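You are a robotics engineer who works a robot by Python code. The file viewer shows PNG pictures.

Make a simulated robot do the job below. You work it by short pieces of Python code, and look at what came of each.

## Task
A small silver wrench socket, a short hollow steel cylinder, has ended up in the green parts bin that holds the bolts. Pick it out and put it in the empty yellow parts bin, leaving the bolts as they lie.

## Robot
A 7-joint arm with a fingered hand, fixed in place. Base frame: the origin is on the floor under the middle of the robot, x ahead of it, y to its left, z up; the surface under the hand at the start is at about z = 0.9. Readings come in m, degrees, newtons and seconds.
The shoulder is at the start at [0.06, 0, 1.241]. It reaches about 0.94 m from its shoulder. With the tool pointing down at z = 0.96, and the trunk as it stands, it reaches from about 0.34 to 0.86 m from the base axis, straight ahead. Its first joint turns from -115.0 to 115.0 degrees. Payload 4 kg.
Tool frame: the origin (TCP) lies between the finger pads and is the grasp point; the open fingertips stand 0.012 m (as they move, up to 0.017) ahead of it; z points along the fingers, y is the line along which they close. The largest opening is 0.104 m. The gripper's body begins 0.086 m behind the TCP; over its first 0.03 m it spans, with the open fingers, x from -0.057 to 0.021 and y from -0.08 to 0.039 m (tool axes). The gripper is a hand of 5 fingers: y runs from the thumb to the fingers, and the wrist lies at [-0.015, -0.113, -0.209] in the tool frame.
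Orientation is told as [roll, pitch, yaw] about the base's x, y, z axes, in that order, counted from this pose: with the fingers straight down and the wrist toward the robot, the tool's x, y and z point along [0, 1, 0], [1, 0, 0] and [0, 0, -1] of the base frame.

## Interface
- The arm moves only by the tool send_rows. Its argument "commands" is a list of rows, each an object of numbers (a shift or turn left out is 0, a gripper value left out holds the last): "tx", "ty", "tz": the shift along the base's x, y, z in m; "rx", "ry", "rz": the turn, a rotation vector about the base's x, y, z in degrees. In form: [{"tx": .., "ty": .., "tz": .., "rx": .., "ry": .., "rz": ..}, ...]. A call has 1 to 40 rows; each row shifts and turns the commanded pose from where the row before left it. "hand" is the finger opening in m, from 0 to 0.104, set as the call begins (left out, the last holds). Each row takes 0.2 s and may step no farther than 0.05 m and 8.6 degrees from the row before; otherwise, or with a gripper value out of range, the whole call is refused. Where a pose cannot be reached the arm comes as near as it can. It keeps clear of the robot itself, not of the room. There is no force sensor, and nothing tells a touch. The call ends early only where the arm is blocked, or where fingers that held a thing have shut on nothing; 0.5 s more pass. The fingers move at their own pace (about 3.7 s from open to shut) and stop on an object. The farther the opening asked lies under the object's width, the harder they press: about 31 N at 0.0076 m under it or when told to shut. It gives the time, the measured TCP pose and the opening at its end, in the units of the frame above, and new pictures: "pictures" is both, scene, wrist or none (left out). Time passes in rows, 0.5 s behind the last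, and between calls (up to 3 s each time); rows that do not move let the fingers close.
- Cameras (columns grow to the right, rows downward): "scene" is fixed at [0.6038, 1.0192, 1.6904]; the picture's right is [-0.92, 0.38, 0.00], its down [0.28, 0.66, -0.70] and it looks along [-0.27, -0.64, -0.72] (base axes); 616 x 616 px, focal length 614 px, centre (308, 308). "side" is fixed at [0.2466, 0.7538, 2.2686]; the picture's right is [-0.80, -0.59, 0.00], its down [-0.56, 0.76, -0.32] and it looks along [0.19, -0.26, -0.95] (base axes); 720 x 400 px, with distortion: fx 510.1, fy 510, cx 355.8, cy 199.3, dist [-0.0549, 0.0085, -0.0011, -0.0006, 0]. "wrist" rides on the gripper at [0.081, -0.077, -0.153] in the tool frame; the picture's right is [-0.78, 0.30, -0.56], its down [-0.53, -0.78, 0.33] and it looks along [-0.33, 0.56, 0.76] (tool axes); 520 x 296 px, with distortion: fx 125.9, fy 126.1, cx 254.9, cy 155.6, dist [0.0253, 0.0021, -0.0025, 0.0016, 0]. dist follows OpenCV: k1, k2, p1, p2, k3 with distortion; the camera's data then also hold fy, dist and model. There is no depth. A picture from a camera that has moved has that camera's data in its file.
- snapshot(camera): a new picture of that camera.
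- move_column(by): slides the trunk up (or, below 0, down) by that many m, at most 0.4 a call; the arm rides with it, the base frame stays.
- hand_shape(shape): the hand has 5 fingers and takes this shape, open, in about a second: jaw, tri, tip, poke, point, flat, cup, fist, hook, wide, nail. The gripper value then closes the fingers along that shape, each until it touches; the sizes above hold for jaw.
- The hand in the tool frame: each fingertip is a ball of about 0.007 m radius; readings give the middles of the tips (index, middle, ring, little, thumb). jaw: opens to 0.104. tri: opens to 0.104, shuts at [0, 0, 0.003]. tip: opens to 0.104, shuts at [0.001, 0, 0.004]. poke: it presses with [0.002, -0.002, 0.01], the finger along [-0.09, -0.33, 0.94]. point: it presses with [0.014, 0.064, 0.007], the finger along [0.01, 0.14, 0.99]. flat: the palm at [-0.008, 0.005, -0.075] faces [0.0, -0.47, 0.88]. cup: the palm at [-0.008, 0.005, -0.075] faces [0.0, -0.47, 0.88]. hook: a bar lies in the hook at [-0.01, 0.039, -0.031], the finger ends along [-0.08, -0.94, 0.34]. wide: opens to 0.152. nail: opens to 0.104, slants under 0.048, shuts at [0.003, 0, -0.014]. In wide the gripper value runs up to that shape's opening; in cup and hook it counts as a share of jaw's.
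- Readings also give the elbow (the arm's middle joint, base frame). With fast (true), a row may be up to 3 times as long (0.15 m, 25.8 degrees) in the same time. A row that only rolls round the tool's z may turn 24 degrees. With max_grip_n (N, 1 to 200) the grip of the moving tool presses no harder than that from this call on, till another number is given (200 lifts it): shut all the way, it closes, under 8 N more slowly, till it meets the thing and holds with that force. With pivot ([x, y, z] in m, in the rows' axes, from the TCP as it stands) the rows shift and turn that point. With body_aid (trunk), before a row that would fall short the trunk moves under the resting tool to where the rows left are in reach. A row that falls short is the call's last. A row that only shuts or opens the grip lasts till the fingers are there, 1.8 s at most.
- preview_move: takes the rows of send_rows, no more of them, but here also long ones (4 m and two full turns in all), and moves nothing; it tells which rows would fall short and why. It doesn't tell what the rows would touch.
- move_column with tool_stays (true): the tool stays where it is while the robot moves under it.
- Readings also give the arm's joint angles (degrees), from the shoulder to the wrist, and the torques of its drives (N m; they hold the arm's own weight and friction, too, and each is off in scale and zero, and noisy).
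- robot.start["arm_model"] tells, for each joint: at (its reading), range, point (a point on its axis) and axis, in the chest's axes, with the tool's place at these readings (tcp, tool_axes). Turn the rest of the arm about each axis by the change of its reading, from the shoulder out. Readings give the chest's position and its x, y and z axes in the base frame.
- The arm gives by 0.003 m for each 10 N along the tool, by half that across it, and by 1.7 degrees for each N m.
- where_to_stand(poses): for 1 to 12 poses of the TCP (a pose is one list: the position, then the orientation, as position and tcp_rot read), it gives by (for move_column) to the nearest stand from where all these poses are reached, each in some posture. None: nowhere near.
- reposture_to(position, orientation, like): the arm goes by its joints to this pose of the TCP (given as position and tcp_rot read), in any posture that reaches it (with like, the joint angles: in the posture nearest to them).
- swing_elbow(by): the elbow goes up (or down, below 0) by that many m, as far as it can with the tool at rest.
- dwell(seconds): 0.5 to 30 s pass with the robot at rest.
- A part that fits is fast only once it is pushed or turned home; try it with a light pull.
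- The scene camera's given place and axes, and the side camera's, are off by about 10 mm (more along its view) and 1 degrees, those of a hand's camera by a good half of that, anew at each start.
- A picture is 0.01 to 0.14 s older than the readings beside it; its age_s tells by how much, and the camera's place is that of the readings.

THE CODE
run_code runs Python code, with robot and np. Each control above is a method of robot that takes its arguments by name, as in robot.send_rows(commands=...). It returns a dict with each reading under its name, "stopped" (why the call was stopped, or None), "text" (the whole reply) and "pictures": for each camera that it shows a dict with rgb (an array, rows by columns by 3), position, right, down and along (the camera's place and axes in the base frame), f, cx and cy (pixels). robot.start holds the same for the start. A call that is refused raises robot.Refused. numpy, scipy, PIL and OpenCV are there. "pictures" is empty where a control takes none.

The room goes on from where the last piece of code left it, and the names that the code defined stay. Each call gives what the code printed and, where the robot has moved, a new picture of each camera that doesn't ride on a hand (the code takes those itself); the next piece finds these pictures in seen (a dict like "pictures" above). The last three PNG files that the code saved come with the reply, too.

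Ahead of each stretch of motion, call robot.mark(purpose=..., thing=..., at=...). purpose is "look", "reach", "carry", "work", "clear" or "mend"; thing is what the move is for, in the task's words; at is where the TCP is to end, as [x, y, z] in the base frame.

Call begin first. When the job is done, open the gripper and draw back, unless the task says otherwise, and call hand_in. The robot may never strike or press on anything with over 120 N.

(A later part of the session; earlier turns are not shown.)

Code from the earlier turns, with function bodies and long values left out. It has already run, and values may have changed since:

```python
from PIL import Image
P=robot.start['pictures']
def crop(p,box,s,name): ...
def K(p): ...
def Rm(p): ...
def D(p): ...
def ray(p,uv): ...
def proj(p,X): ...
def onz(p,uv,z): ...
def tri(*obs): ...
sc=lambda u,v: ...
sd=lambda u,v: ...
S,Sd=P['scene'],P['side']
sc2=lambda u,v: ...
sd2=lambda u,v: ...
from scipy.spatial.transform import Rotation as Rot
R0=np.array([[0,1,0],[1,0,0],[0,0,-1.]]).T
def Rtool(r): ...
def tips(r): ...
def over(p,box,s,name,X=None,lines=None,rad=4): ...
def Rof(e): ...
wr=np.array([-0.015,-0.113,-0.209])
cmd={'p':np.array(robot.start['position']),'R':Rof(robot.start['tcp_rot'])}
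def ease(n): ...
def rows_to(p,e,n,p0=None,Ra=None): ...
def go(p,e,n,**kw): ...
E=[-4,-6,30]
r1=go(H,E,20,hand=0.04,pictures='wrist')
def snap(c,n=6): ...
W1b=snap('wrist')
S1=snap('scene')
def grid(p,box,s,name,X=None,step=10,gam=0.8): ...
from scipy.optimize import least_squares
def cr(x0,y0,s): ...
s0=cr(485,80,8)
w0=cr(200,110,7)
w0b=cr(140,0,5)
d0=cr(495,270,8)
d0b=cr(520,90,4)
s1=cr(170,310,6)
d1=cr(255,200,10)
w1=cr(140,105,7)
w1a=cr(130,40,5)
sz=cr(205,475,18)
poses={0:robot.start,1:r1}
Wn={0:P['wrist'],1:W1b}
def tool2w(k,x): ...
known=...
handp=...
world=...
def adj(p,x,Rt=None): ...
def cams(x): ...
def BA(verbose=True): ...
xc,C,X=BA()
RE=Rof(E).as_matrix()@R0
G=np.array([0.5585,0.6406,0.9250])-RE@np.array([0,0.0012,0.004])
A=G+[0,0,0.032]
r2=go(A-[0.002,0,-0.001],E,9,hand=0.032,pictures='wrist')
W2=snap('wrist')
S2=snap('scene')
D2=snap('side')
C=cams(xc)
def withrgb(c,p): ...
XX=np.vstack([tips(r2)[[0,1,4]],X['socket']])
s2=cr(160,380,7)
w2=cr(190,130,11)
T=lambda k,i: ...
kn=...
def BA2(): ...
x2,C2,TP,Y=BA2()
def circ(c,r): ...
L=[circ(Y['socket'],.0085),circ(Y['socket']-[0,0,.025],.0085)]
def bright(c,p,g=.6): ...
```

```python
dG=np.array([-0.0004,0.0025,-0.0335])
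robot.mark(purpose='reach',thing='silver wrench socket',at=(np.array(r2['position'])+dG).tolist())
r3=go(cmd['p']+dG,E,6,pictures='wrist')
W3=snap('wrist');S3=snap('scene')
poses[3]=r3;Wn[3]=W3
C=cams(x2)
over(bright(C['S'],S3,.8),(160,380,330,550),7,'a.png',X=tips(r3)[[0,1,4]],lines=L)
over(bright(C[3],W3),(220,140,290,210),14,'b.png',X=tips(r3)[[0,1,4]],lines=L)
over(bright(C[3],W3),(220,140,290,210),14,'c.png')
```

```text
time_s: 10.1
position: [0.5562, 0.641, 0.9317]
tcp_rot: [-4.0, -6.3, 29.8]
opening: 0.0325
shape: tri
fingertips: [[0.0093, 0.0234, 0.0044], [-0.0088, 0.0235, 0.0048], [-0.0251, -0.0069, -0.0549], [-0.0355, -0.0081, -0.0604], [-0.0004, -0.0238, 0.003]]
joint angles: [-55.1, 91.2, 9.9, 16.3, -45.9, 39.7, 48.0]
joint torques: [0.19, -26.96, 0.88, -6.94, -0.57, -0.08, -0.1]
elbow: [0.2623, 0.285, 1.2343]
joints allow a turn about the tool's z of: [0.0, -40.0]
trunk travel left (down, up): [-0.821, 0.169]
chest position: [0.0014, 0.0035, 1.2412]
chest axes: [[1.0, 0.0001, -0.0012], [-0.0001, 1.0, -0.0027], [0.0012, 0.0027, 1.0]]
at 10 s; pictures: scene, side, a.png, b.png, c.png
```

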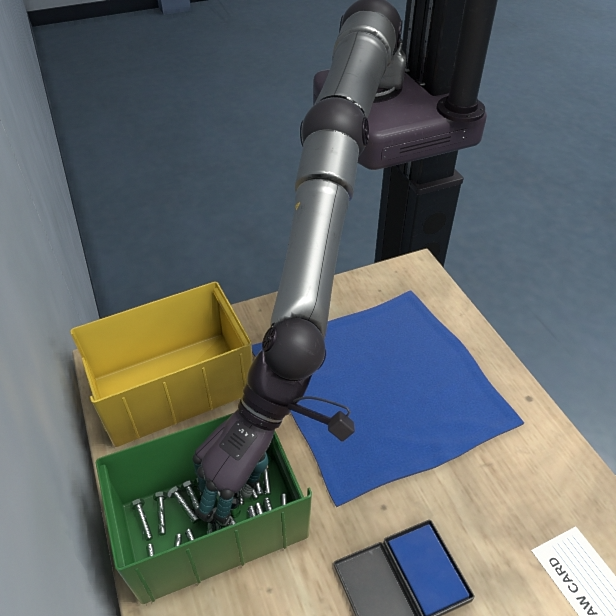

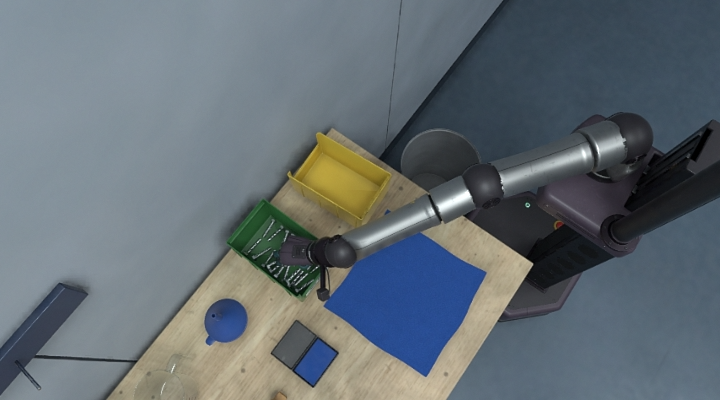

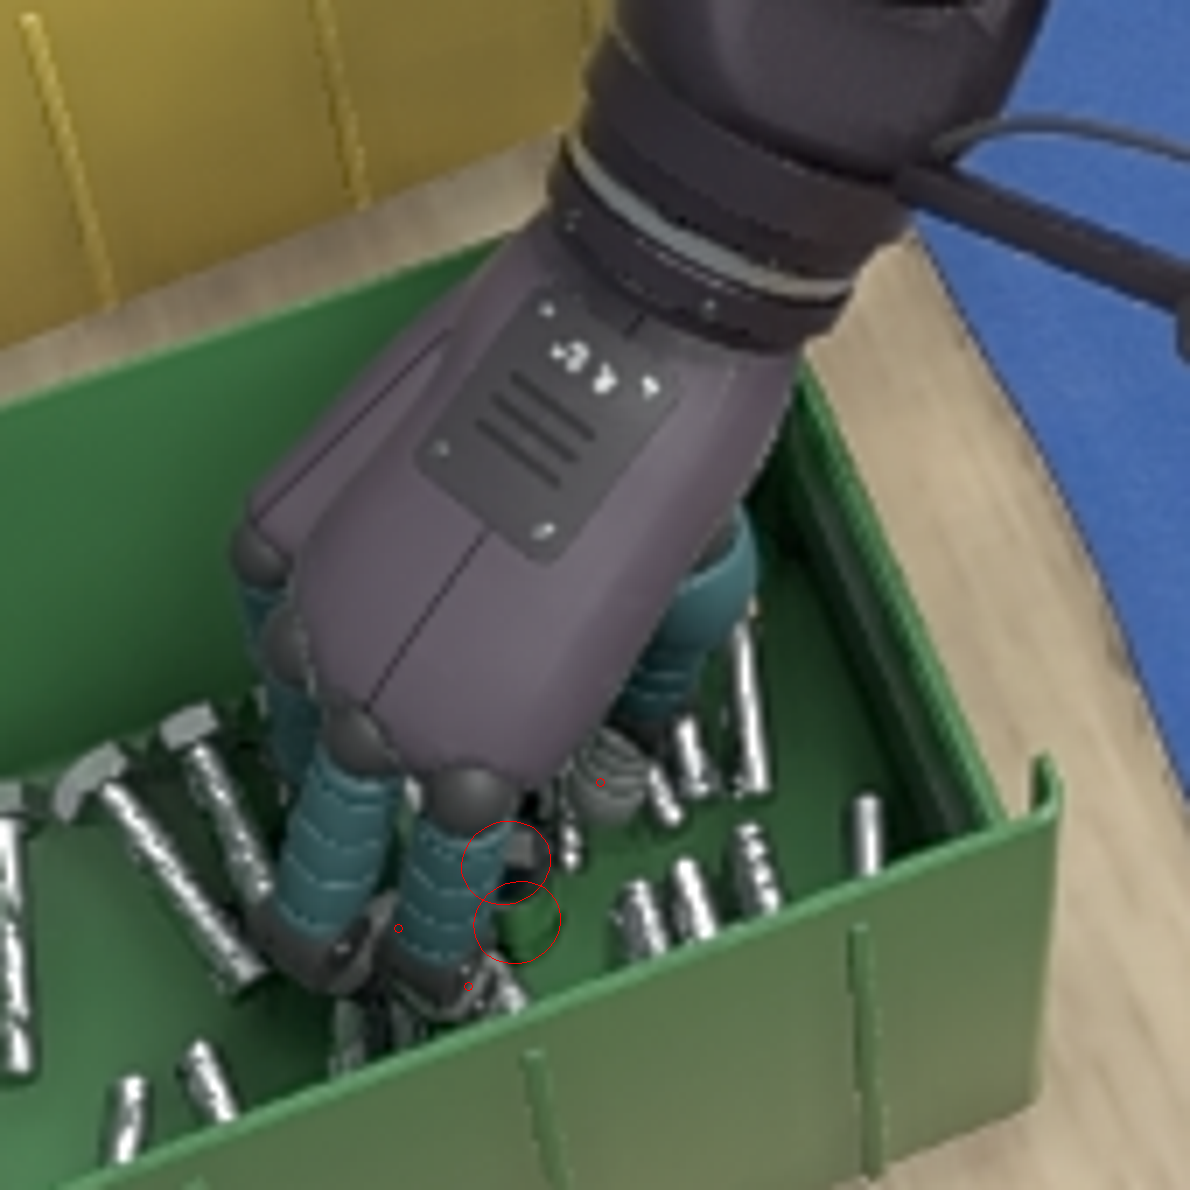

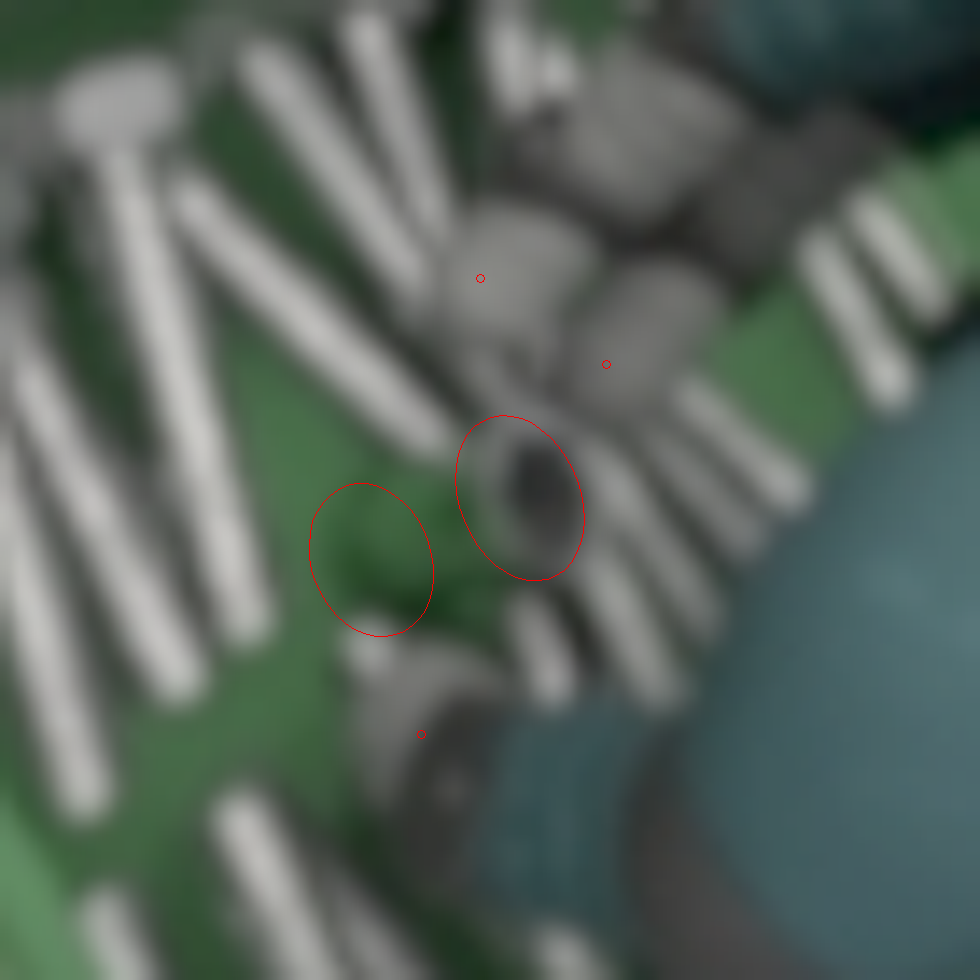

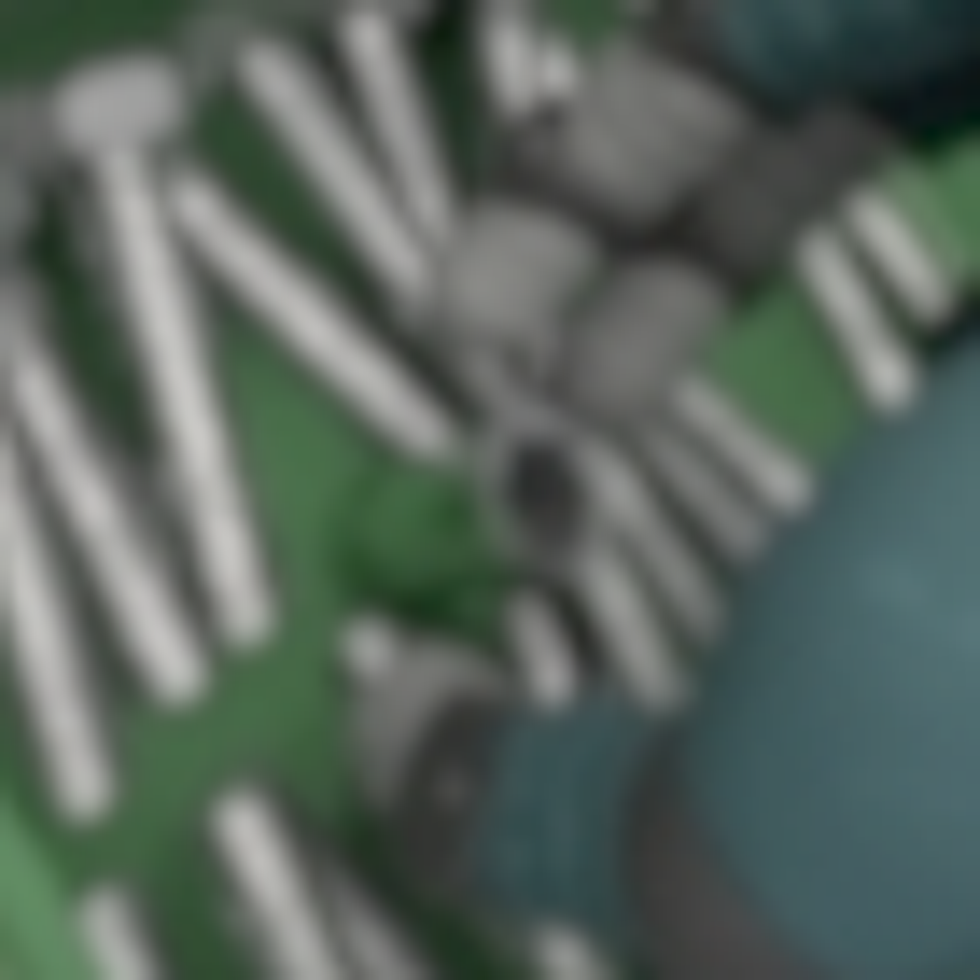

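```python
w3=cr(220,140,14)
handp['A']+=[(3,'S',s2(546,308))];handp['B']+=[(3,'S',s2(651,388))]
handp['C']+=[(3,'S',s2(542,530))];handp['Dd']+=[(3,'S',s2(441,449))]
world['socket']+=[(3,w3(540,493))];world['bNtip']+=[(3,w3(102,895))];world['bPtip']+=[(3,w3(88,815))]
kn+=[(3,'S',T(3,4),s2(607,788),.5),(3,3,T(3,0),w3(497,282),.5),(3,3,T(3,1),w3(620,360),.5),(3,3,T(3,4),w3(427,725),.7)]
x3,C3,TP,Y=BA2()
print('tcp',TP[3][0],'socket',Y['socket'],'in tool',TP[3][1].T@(Y['socket']-TP[3][0]))
print('tips',TP[3][0]+np.array(r3['fingertips'])@TP[3][1].T)
am=robot.start['arm_model']
def fk(r):
    q=np.array(r['joint angles'])-am['at']; Rr=np.eye(3);t=np.zeros(3);pp=[];aa=[]
    for i in range(7):
        p=np.array(am['point'][i]);a=np.array(am['axis'][i]);pp.append(Rr@p+t);aa.append(Rr@a)
        M=Rot.from_rotvec(a*np.radians(q[i])).as_matrix(); t=t+Rr@(p-M@p);Rr=Rr@M
    return np.array(pp)+r['chest position'],np.array(aa),Rr@am['tcp']+t+r['chest position']
pp,aa,tc=fk(r3);print(tc)
dt=np.array(r3['joint torques'])-r2['joint torques'];print(dt)
for n,q in [('thumb',T(3,4)),('index',T(3,0)),('middle',T(3,1)),('heel',[-0.045,-0.06,-0.105])]:
    c=tc+RE@q; J=np.cross(aa,c-pp); wgt=1/np.array([.3,.4,.25,.2,.06,.05,.03])
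    F=np.linalg.lstsq(-J*wgt[:,None],dt*wgt,rcond=None)[0];print(n,F,(-J@F-dt)*wgt)
def pair(a,b,box,s,name,g=.7):
    ims=[Image.fromarray((255*(p['rgb']/255.)**g).astype(np.uint8)).crop(box) for p in (a,b)]
    w,h=ims[0].size; o=Image.new('RGB',(2*w*s,h*s))
    for i,im in enumerate(ims): o.paste(im.resize((w*s,h*s),Image.BICUBIC),(i*w*s,0))
    o.save(name)
pair(S1,S3,(195,455,275,545),9,'a.png')
Image.fromarray(np.clip(np.abs(S3['rgb'].astype(int)-S1['rgb'])*4,0,255).astype(np.uint8)).crop((85,390,325,616)).resize((960,904)).save('b.png')
over(bright(C3[3],W3,.8),(130,40,430,296),4,'c.png')
```

```text
[[ 0.0062  0.0157  0.0143 -0.0001 -0.0001  0.0054]
 [ 0.0014 -0.0018  0.0071  0.01   -0.0065  0.0023]
 [-0.0035 -0.0002  0.0109 -0.0017 -0.0085  0.0109]
 [ 0.0012 -0.0013 -0.0008  0.0001 -0.     -0.0016]
 [ 0.      0.0003  0.0009  0.0016 -0.0005 -0.0013]
 [-0.001   0.0003  0.0005 -0.0039 -0.0054 -0.0005]
 [-0.0004  0.0003 -0.0011  0.0013  0.0017 -0.0003]] 56.65475287805759
[(('kn', 1, 'S'), array([-0.5,  1.5])), (('kn', 1, 1), array([-0.5, -1.7])), (('kn', 1, 1), array([-0.3, -1.3])), (('kn', 0, 'D'), array([-1.7,  0.4])), (('kn', 2, 2), array([1.2, 0.6])), (('kn', 3, 3), array([-0.9, -0.3])), (('bPtip', 2), array([1. , 0.1])), (('y+x-y', 1), array([-0. ,  1.7]))]
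tcp [0.5558 0.6413 0.9306] socket [0.5588 0.6403 0.9315] in tool [-0.0024  0.0022 -0.0004]
tips [[0.572  0.6609 0.9282]
 [0.581  0.6452 0.929 ]
 [0.5551 0.6163 0.986 ]
 [0.5585 0.6067 0.992 ]
 [0.5359 0.6292 0.9251]]
[0.5568 0.6405 0.9357]
[ 0.38  2.86  0.14  1.17  0.15  0.42 -0.14]
thumb [0.3359 1.1658 2.6132] [-0.1109 -1.1215 -0.7003  1.307  -0.9009  0.4848  2.2174]
index [-0.0322  0.5987  2.7824] [-0.1632 -0.9923 -0.5224  1.2999 -0.2323  0.3255  2.7172]
middle [-0.2025  0.7107  2.751 ] [ 0.4123 -1.1163 -0.5833  1.0229 -0.0378  0.2418  3.8975]
heel [0.6168 2.7695 2.1057] [ 1.7437 -1.9811 -1.0035  0.1673 -0.7895 -0.7366  6.3307]
at 10 s; pictures: a.png, b.png, c.png
```

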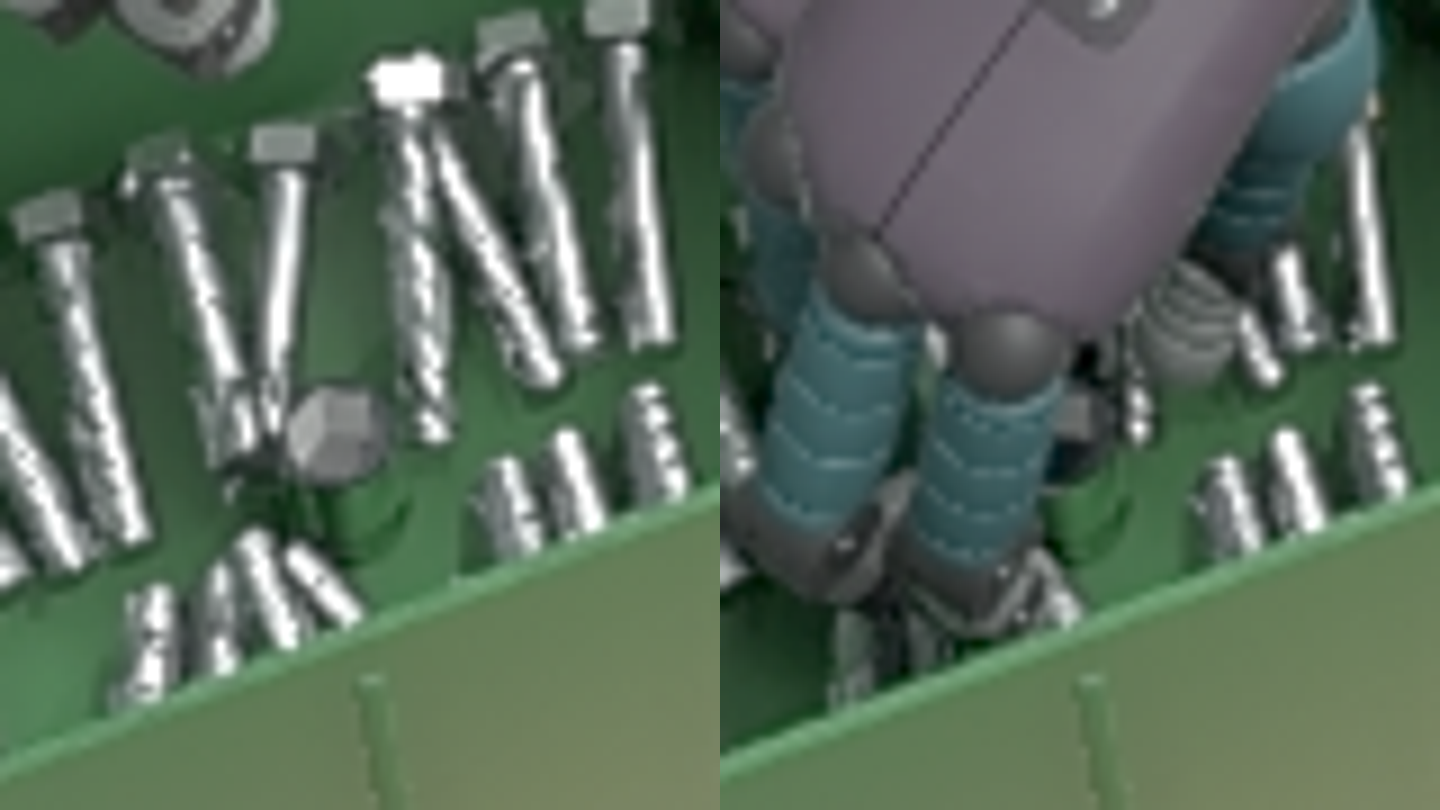

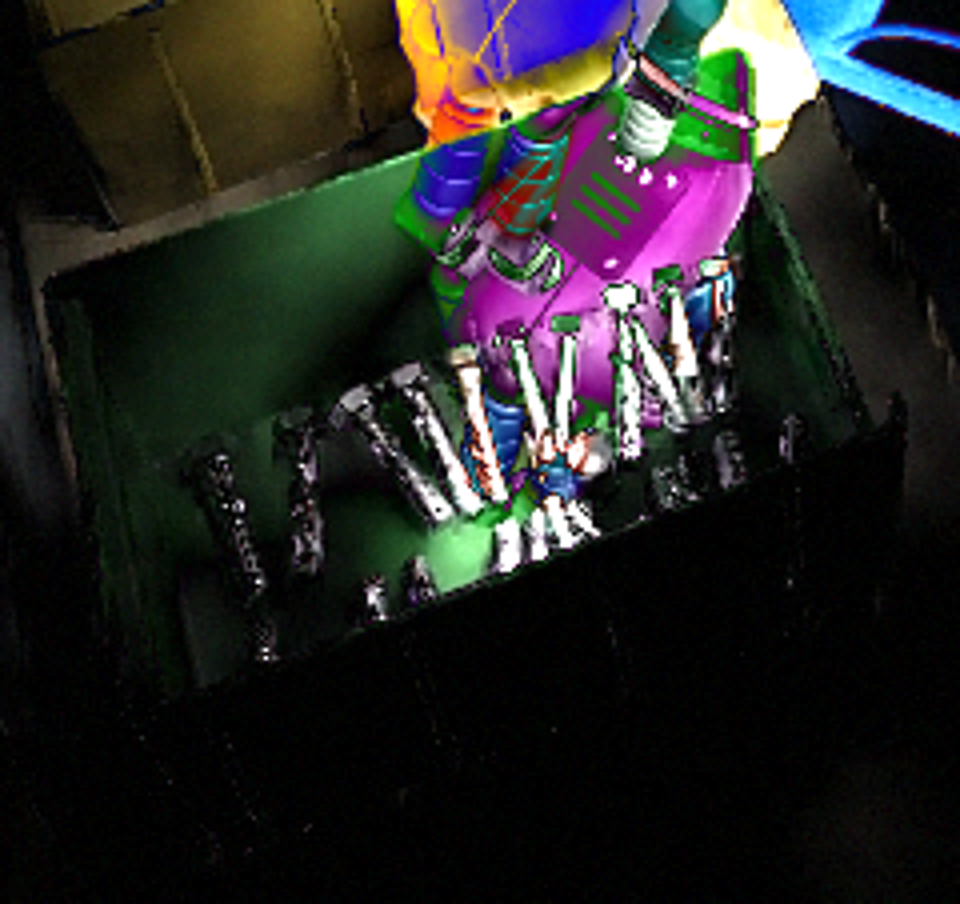

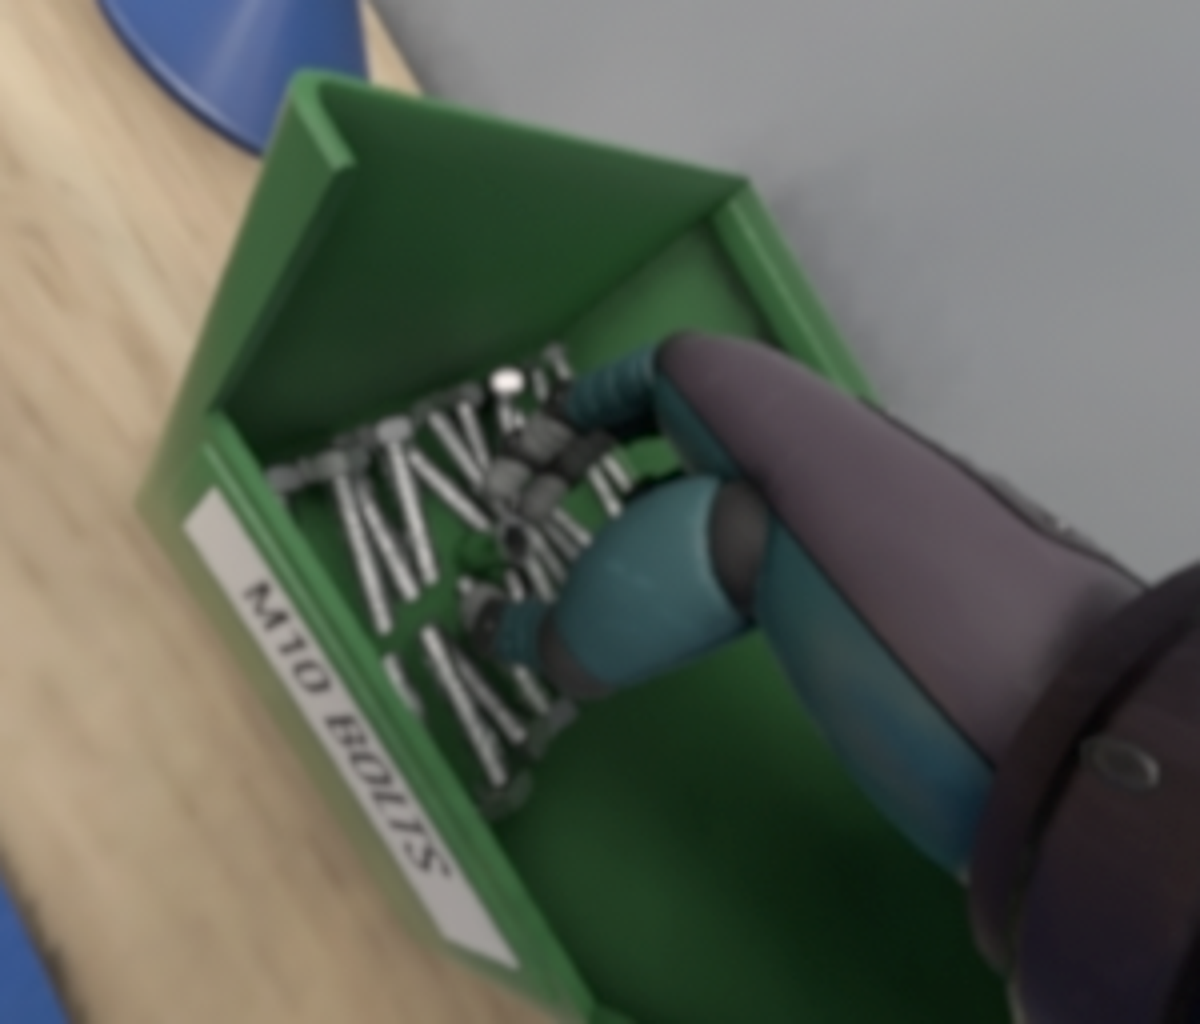

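```python
dC=np.array([0.0012,-0.0012,0.0003])
robot.mark(purpose='reach',thing='silver wrench socket',at=(np.array(r3['position'])+dC).tolist())
r4=robot.send_rows(commands=[dict(tx=dC[0],ty=dC[1],tz=dC[2])]+[dict(tx=0)]*4,hand=0.0,max_grip_n=7,pictures='wrist')
cmd['p']=cmd['p']+dC; print(r4['text'])
W4=snap('wrist');S4=snap('scene')
pair(S3,S4,(195,455,275,545),9,'a.png')
pair(W3,W4,(220,140,290,210),10,'b.png',.6)
```

```text
time_s: 11.9
position: [0.5577, 0.6396, 0.9297]
tcp_rot: [-4.0, -6.2, 29.8]
opening: 0.013
shape: tri
fingertips: [[0.0088, 0.0066, 0.0047], [-0.0093, 0.0196, 0.004], [-0.0247, -0.0067, -0.0571], [-0.0362, -0.0077, -0.0642], [-0.0008, -0.0117, 0.002]]
joint angles: [-55.0, 91.2, 9.8, 16.5, -45.9, 39.5, 48.1]
joint torques: [-0.46, -30.26, 0.49, -8.14, -0.6, -0.38, 0.0]
elbow: [0.261, 0.2875, 1.2327]
joints allow a turn about the tool's z of: [0.0, -40.0]
trunk travel left (down, up): [-0.821, 0.169]
chest position: [0.0017, 0.0037, 1.2411]
chest axes: [[1.0, 0.0, -0.0015], [0.0, 1.0, -0.0028], [0.0015, 0.0028, 1.0]]
at 12 s; pictures: scene, side, a.png, b.png
```

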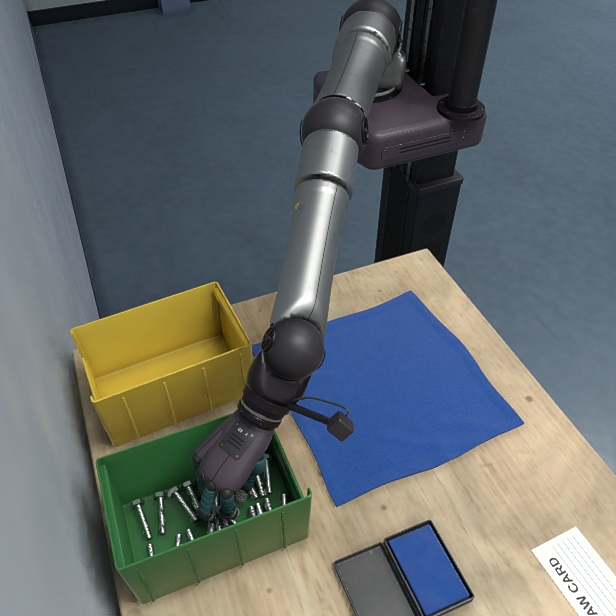

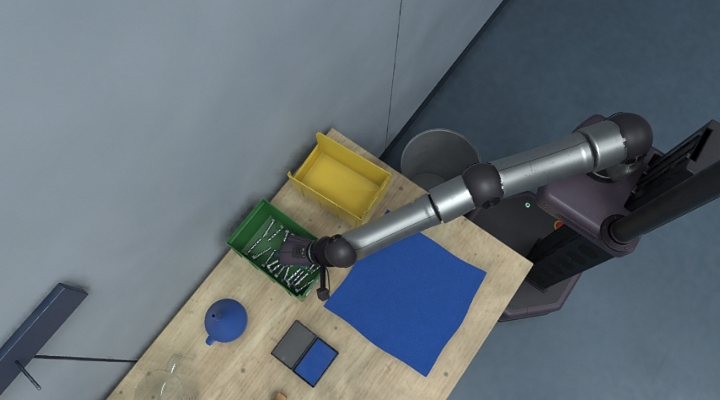

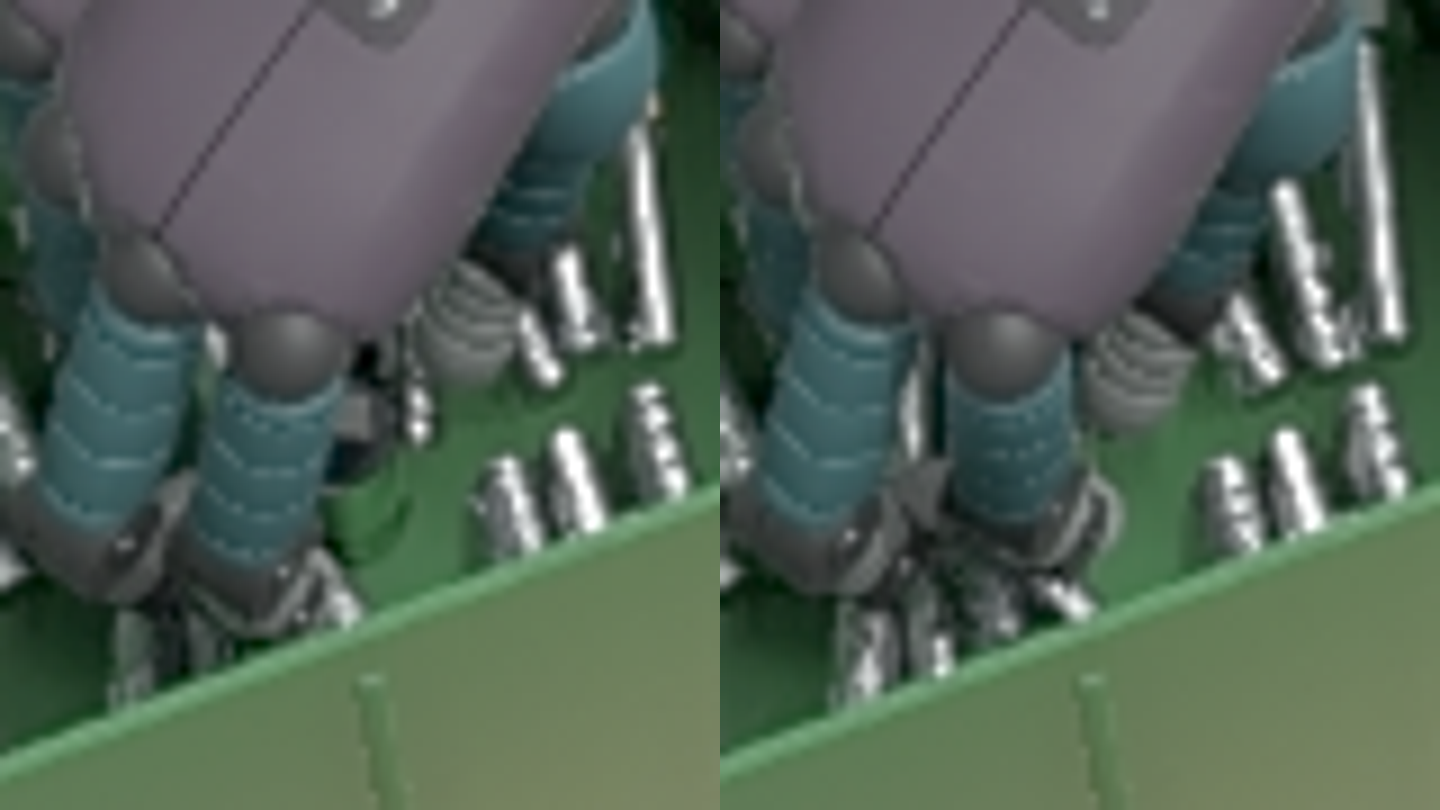

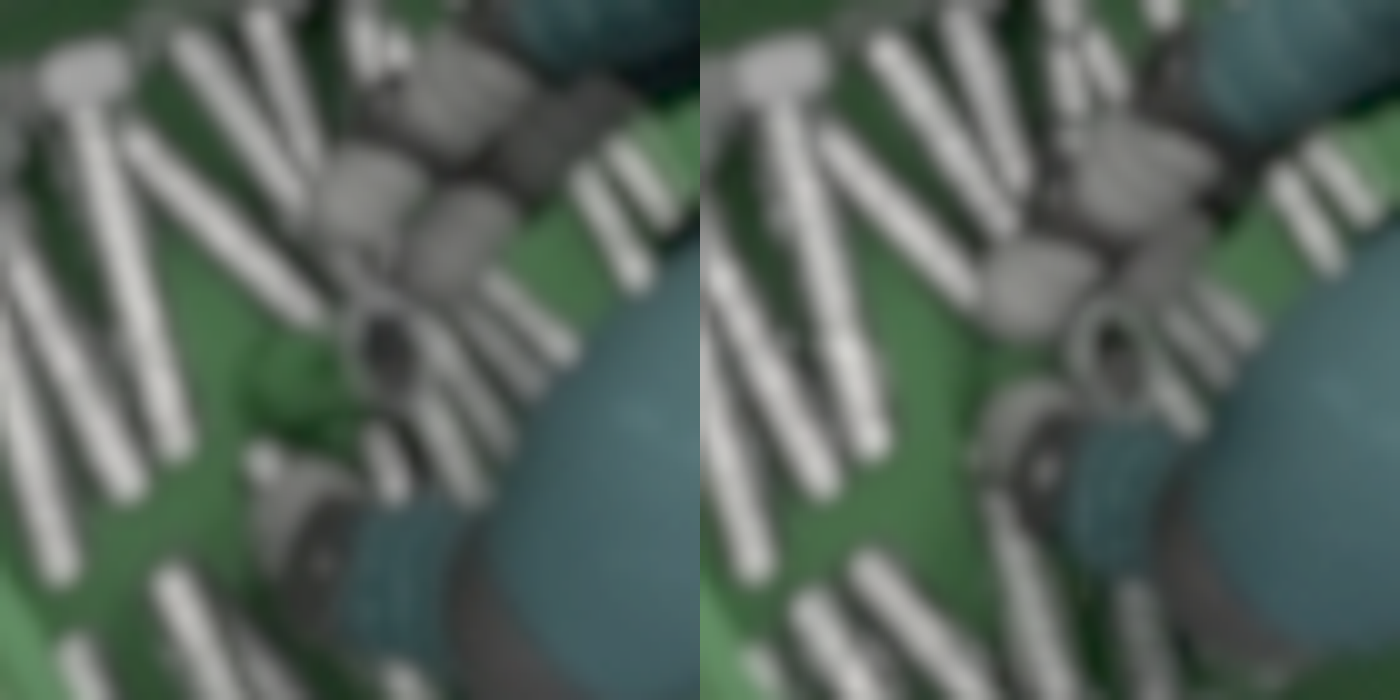

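```python
robot.mark(purpose='carry',thing='silver wrench socket',at=(np.array(r4['position'])+[0,0,0.028]).tolist())
r5=robot.send_rows(commands=[dict(tz=z) for z in (0.004,0.008,0.008,0.008)],pictures='wrist')
cmd['p']=cmd['p']+[0,0,0.028]; print(r5['text'])
W5=snap('wrist');S5=snap('scene')
pair(S1,S5,(195,455,275,545),9,'a.png')
pair(W4,W5,(220,140,290,210),10,'b.png',.6)
over(bright(W5,W5,.8),(150,90,330,270),6,'c.png')
```

```text
time_s: 13.5
position: [0.5567, 0.6416, 0.9576]
tcp_rot: [-4.0, -6.2, 29.8]
opening: 0.0111
shape: tri
fingertips: [[0.0086, 0.0044, 0.0021], [-0.0088, 0.0185, 0.0037], [-0.0232, -0.0059, -0.0606], [-0.0373, -0.0074, -0.066], [0.0008, -0.0105, 0.0019]]
joint angles: [-54.8, 87.1, 9.6, 20.3, -45.6, 40.1, 48.1]
joint torques: [0.05, -30.34, 0.26, -8.22, -0.7, -0.56, 0.04]
elbow: [0.2635, 0.2873, 1.2571]
joints allow a turn about the tool's z of: [10.0, -40.0]
trunk travel left (down, up): [-0.821, 0.169]
chest position: [0.0018, 0.0037, 1.2411]
chest axes: [[1.0, 0.0, -0.0015], [0.0, 1.0, -0.0028], [0.0015, 0.0028, 1.0]]
at 13 s; pictures: scene, side, a.png, b.png, c.png
```

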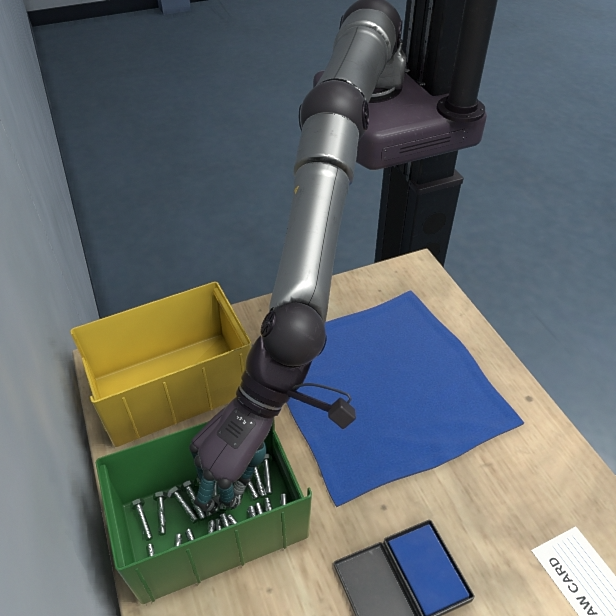

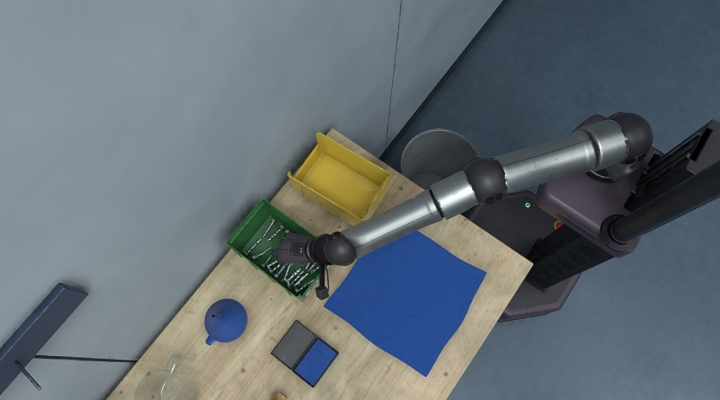

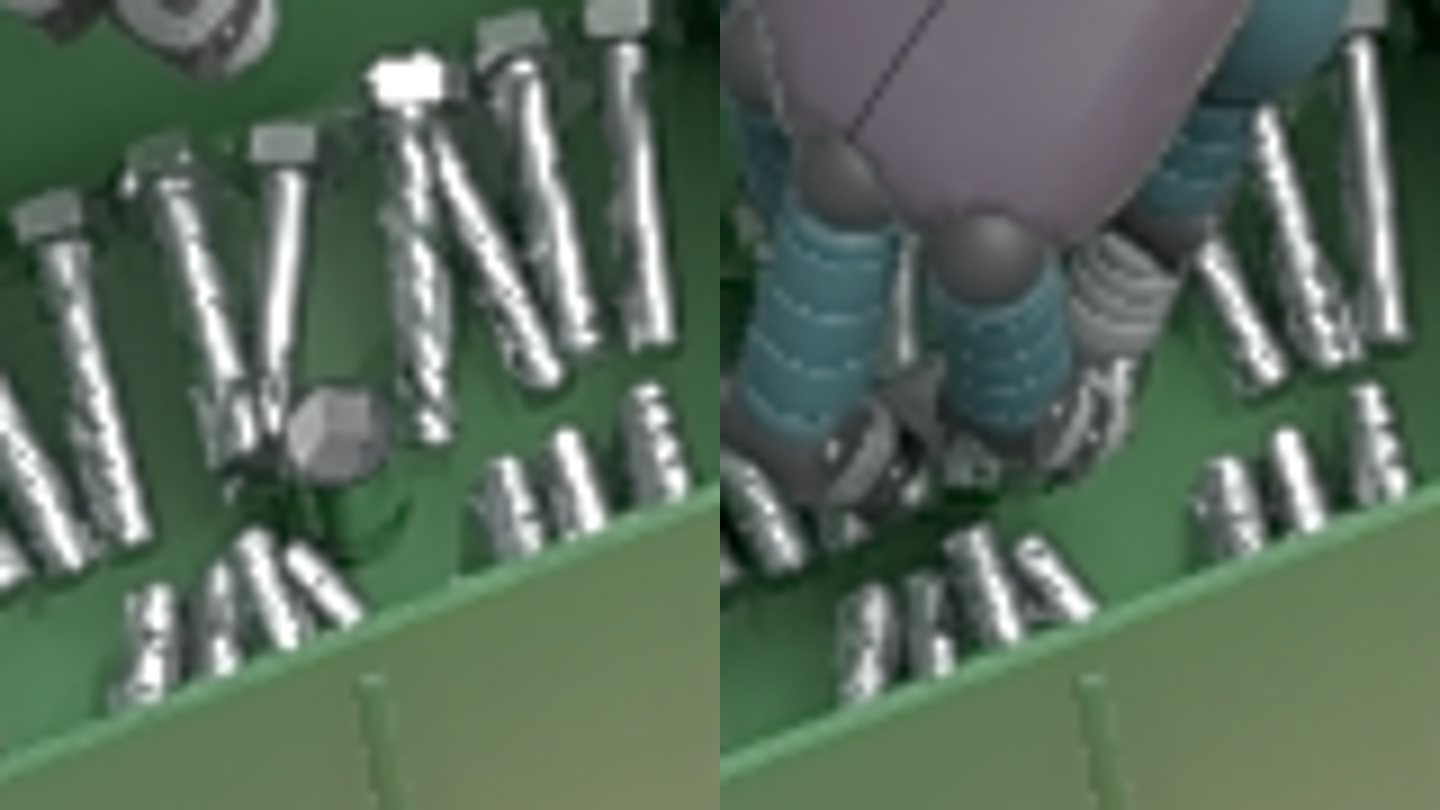

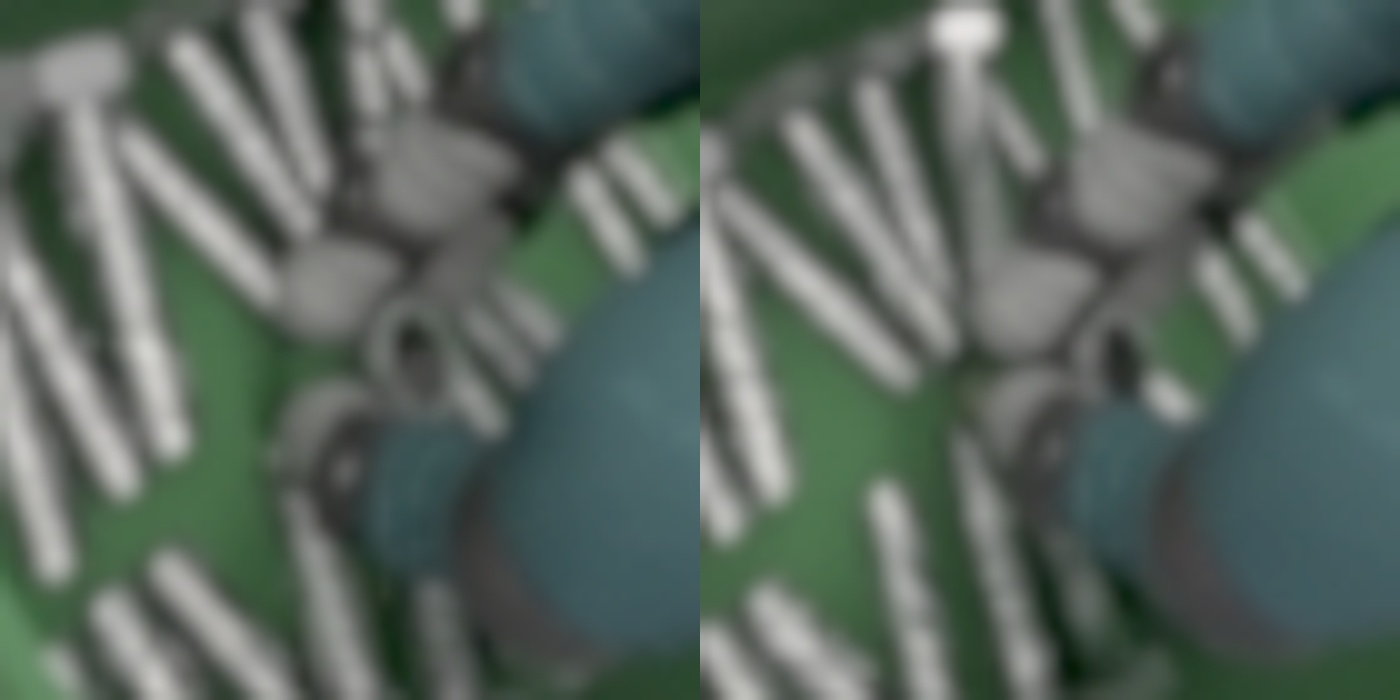

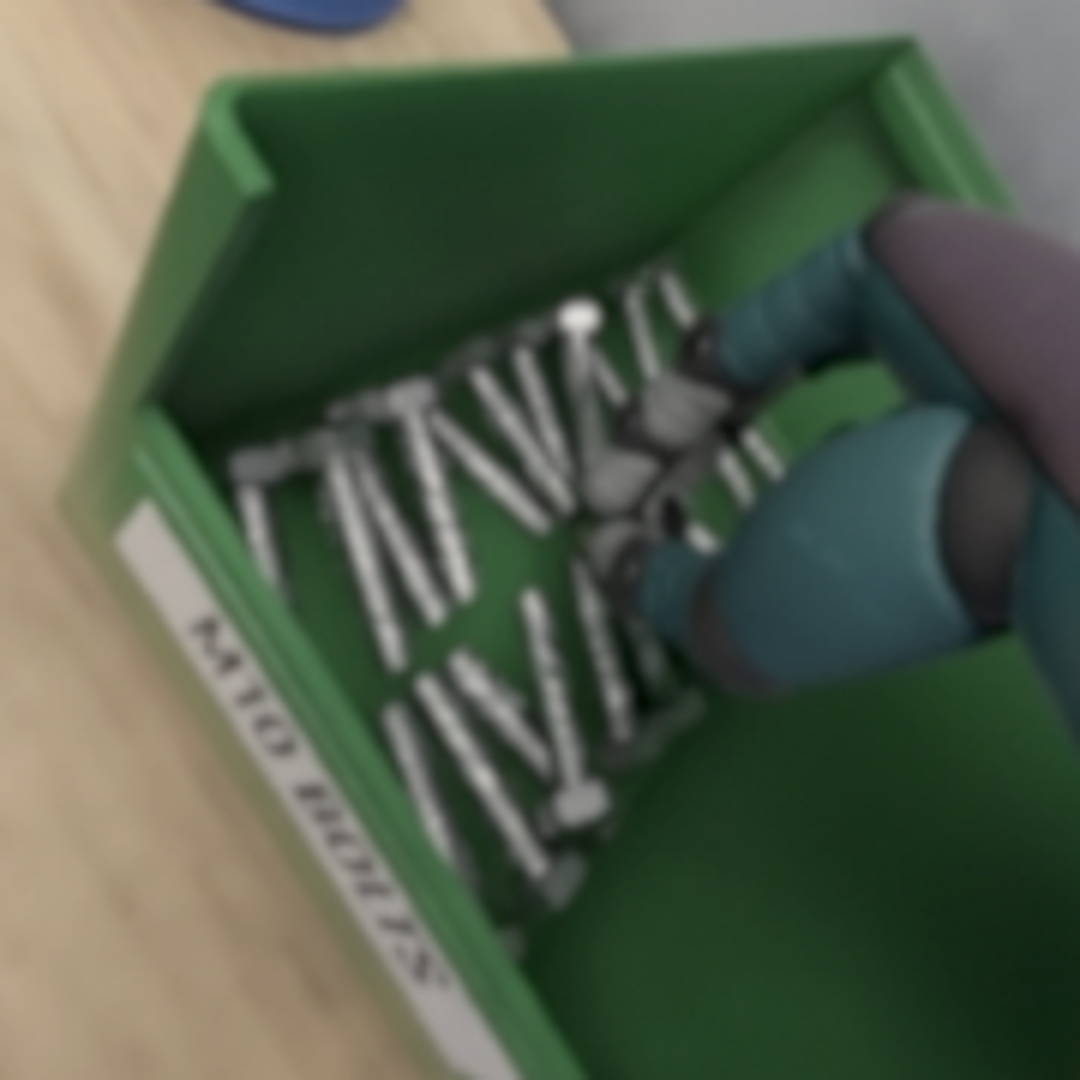

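```python
r6=robot.dwell(seconds=1.0); print(r6['text'])
W6=snap('wrist')
pair(W5,W6,(235,150,285,200),14,'b.png',.6)
a=W5['rgb'].astype(float);b=W6['rgb'].astype(float);print(np.abs(a-b)[160:190,245:275].mean(),np.abs(a-b)[160:190,245:275].max(),np.abs(a-b)[160:190,200:230].mean())
```

```text
time_s: 14.5
position: [0.5567, 0.6417, 0.9581]
tcp_rot: [-4.0, -6.2, 29.8]
opening: 0.01
shape: tri
fingertips: [[0.0084, 0.0034, 0.0032], [-0.0088, 0.0185, 0.0037], [-0.0248, -0.006, -0.0626], [-0.0368, -0.0065, -0.067], [0.001, -0.0102, 0.0021]]
joint angles: [-54.8, 87.1, 9.7, 20.2, -45.6, 40.1, 48.1]
joint torques: [0.29, -29.88, 1.09, -8.41, -0.6, -0.41, 0.03]
elbow: [0.2601, 0.2857, 1.2584]
trunk travel left (down, up): [-0.821, 0.169]
chest position: [0.0018, 0.0037, 1.2411]
chest axes: [[1.0, 0.0, -0.0015], [0.0, 1.0, -0.0028], [0.0015, 0.0028, 1.0]]
7.848888888888889 51.0 7.851481481481481
at 14 s; pictures: scene, side, b.png
```

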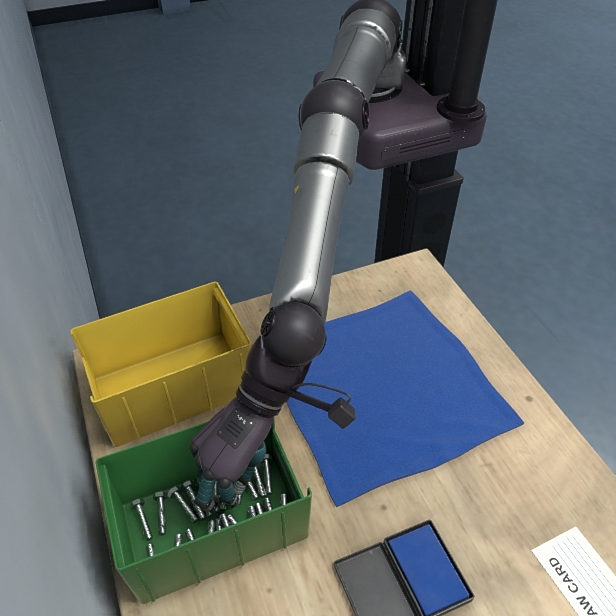

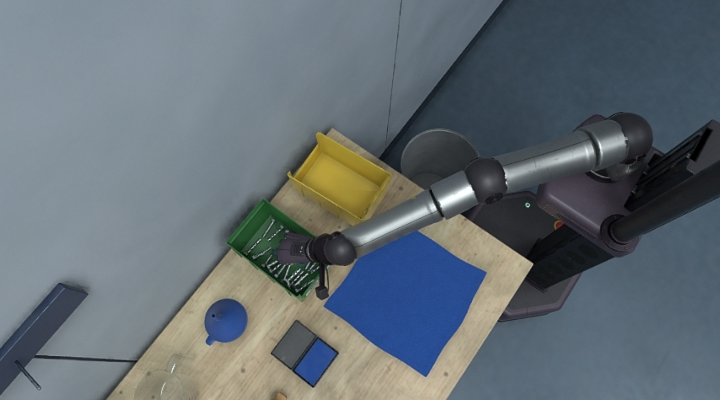

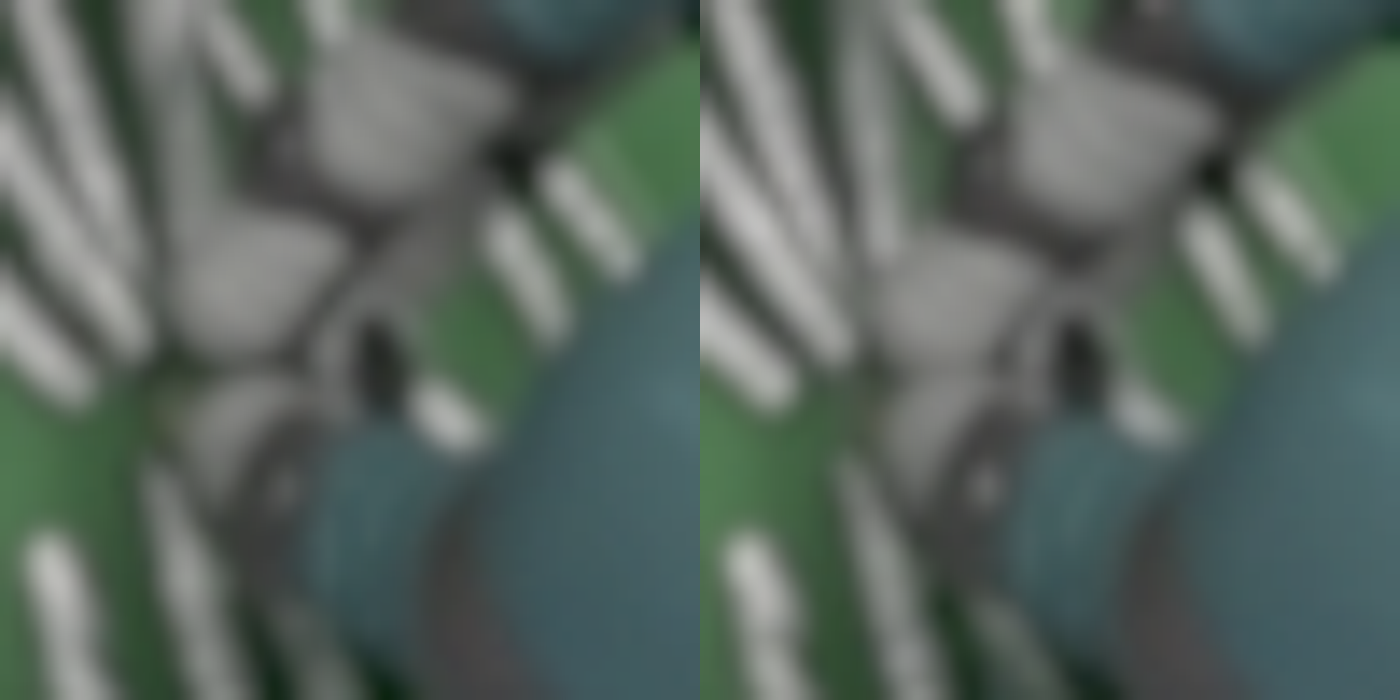

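```python
def arc_path(a,b,ztop,rad,n):
    a=np.array(a,float);b=np.array(b,float);u=np.r_[(b-a)[:2],0];u/=np.linalg.norm(u);z=np.array([0,0,1.])
    t=np.linspace(0,np.pi/2,30)[:,None]
    A_=np.r_[a[:2],ztop-rad];B_=np.r_[b[:2],ztop-rad]
    pts=np.vstack([a,A_+rad*((1-np.cos(t))*u+np.sin(t)*z),(B_+rad*(-(1-np.cos(t))*u+np.sin(t)*z))[::-1],b])
    s=np.r_[0,np.cumsum(np.linalg.norm(np.diff(pts,axis=0),axis=1))]
    q=np.array([np.interp(ease(n)*s[-1],s,pts[:,i]) for i in range(3)]).T
    return [dict(tx=float(d[0]),ty=float(d[1]),tz=float(d[2])) for d in np.diff(q,axis=0)]
a=np.array(r6['position']);B=np.array([0.598,0.404,0.945])
rows=arc_path(a,B,1.08,0.05,20)
t=robot.preview_move(commands=rows)['text'];print(t)
assert t.startswith('every row')
robot.mark(purpose='carry',thing='silver wrench socket',at=B.tolist())
r7=robot.send_rows(commands=rows,pictures='wrist');print(r7['text'],r7['stopped'])
cmd['p']=cmd['p']+B-a
W7=snap('wrist');S7=snap('scene');D7=snap('side')
pair(S1,S7,(120,445,300,565),4,'a.png')
pair(W6,W7,(225,145,285,205),12,'b.png',.7)
over(bright(W7,W7,.9),(120,50,420,296),4,'c.png')
```

```text
every row is in reach
fingertips at the last pose, as now bent (base frame): [[0.597, 0.411, 0.942], [0.62, 0.404, 0.943], [0.599, 0.378, 1.007], [0.602, 0.368, 1.014], [0.59, 0.399, 0.942]]
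time_s: 19.6
position: [0.5993, 0.4021, 0.9443]
tcp_rot: [-4.0, -6.0, 29.9]
opening: 0.0089
shape: tri
fingertips: [[0.0084, 0.0034, 0.0032], [-0.0093, 0.0181, 0.0029], [-0.0247, -0.0049, -0.0613], [-0.0359, -0.0065, -0.0665], [-0.0002, -0.0092, 0.0019]]
joint angles: [-49.6, 63.0, -17.9, 77.9, -48.3, -1.4, 64.9]
joint torques: [0.25, -24.41, -1.78, -6.81, -0.21, -0.11, -0.02]
elbow: [0.2648, 0.2398, 1.4022]
joints allow a turn about the tool's z of: [100.0, -10.0]
trunk travel left (down, up): [-0.821, 0.169]
chest position: [0.0033, 0.0029, 1.2407]
chest axes: [[1.0, 0.0, -0.0016], [0.0, 1.0, -0.0022], [0.0016, 0.0022, 1.0]] None
at 20 s; pictures: scene, side, a.png, b.png, c.png
```

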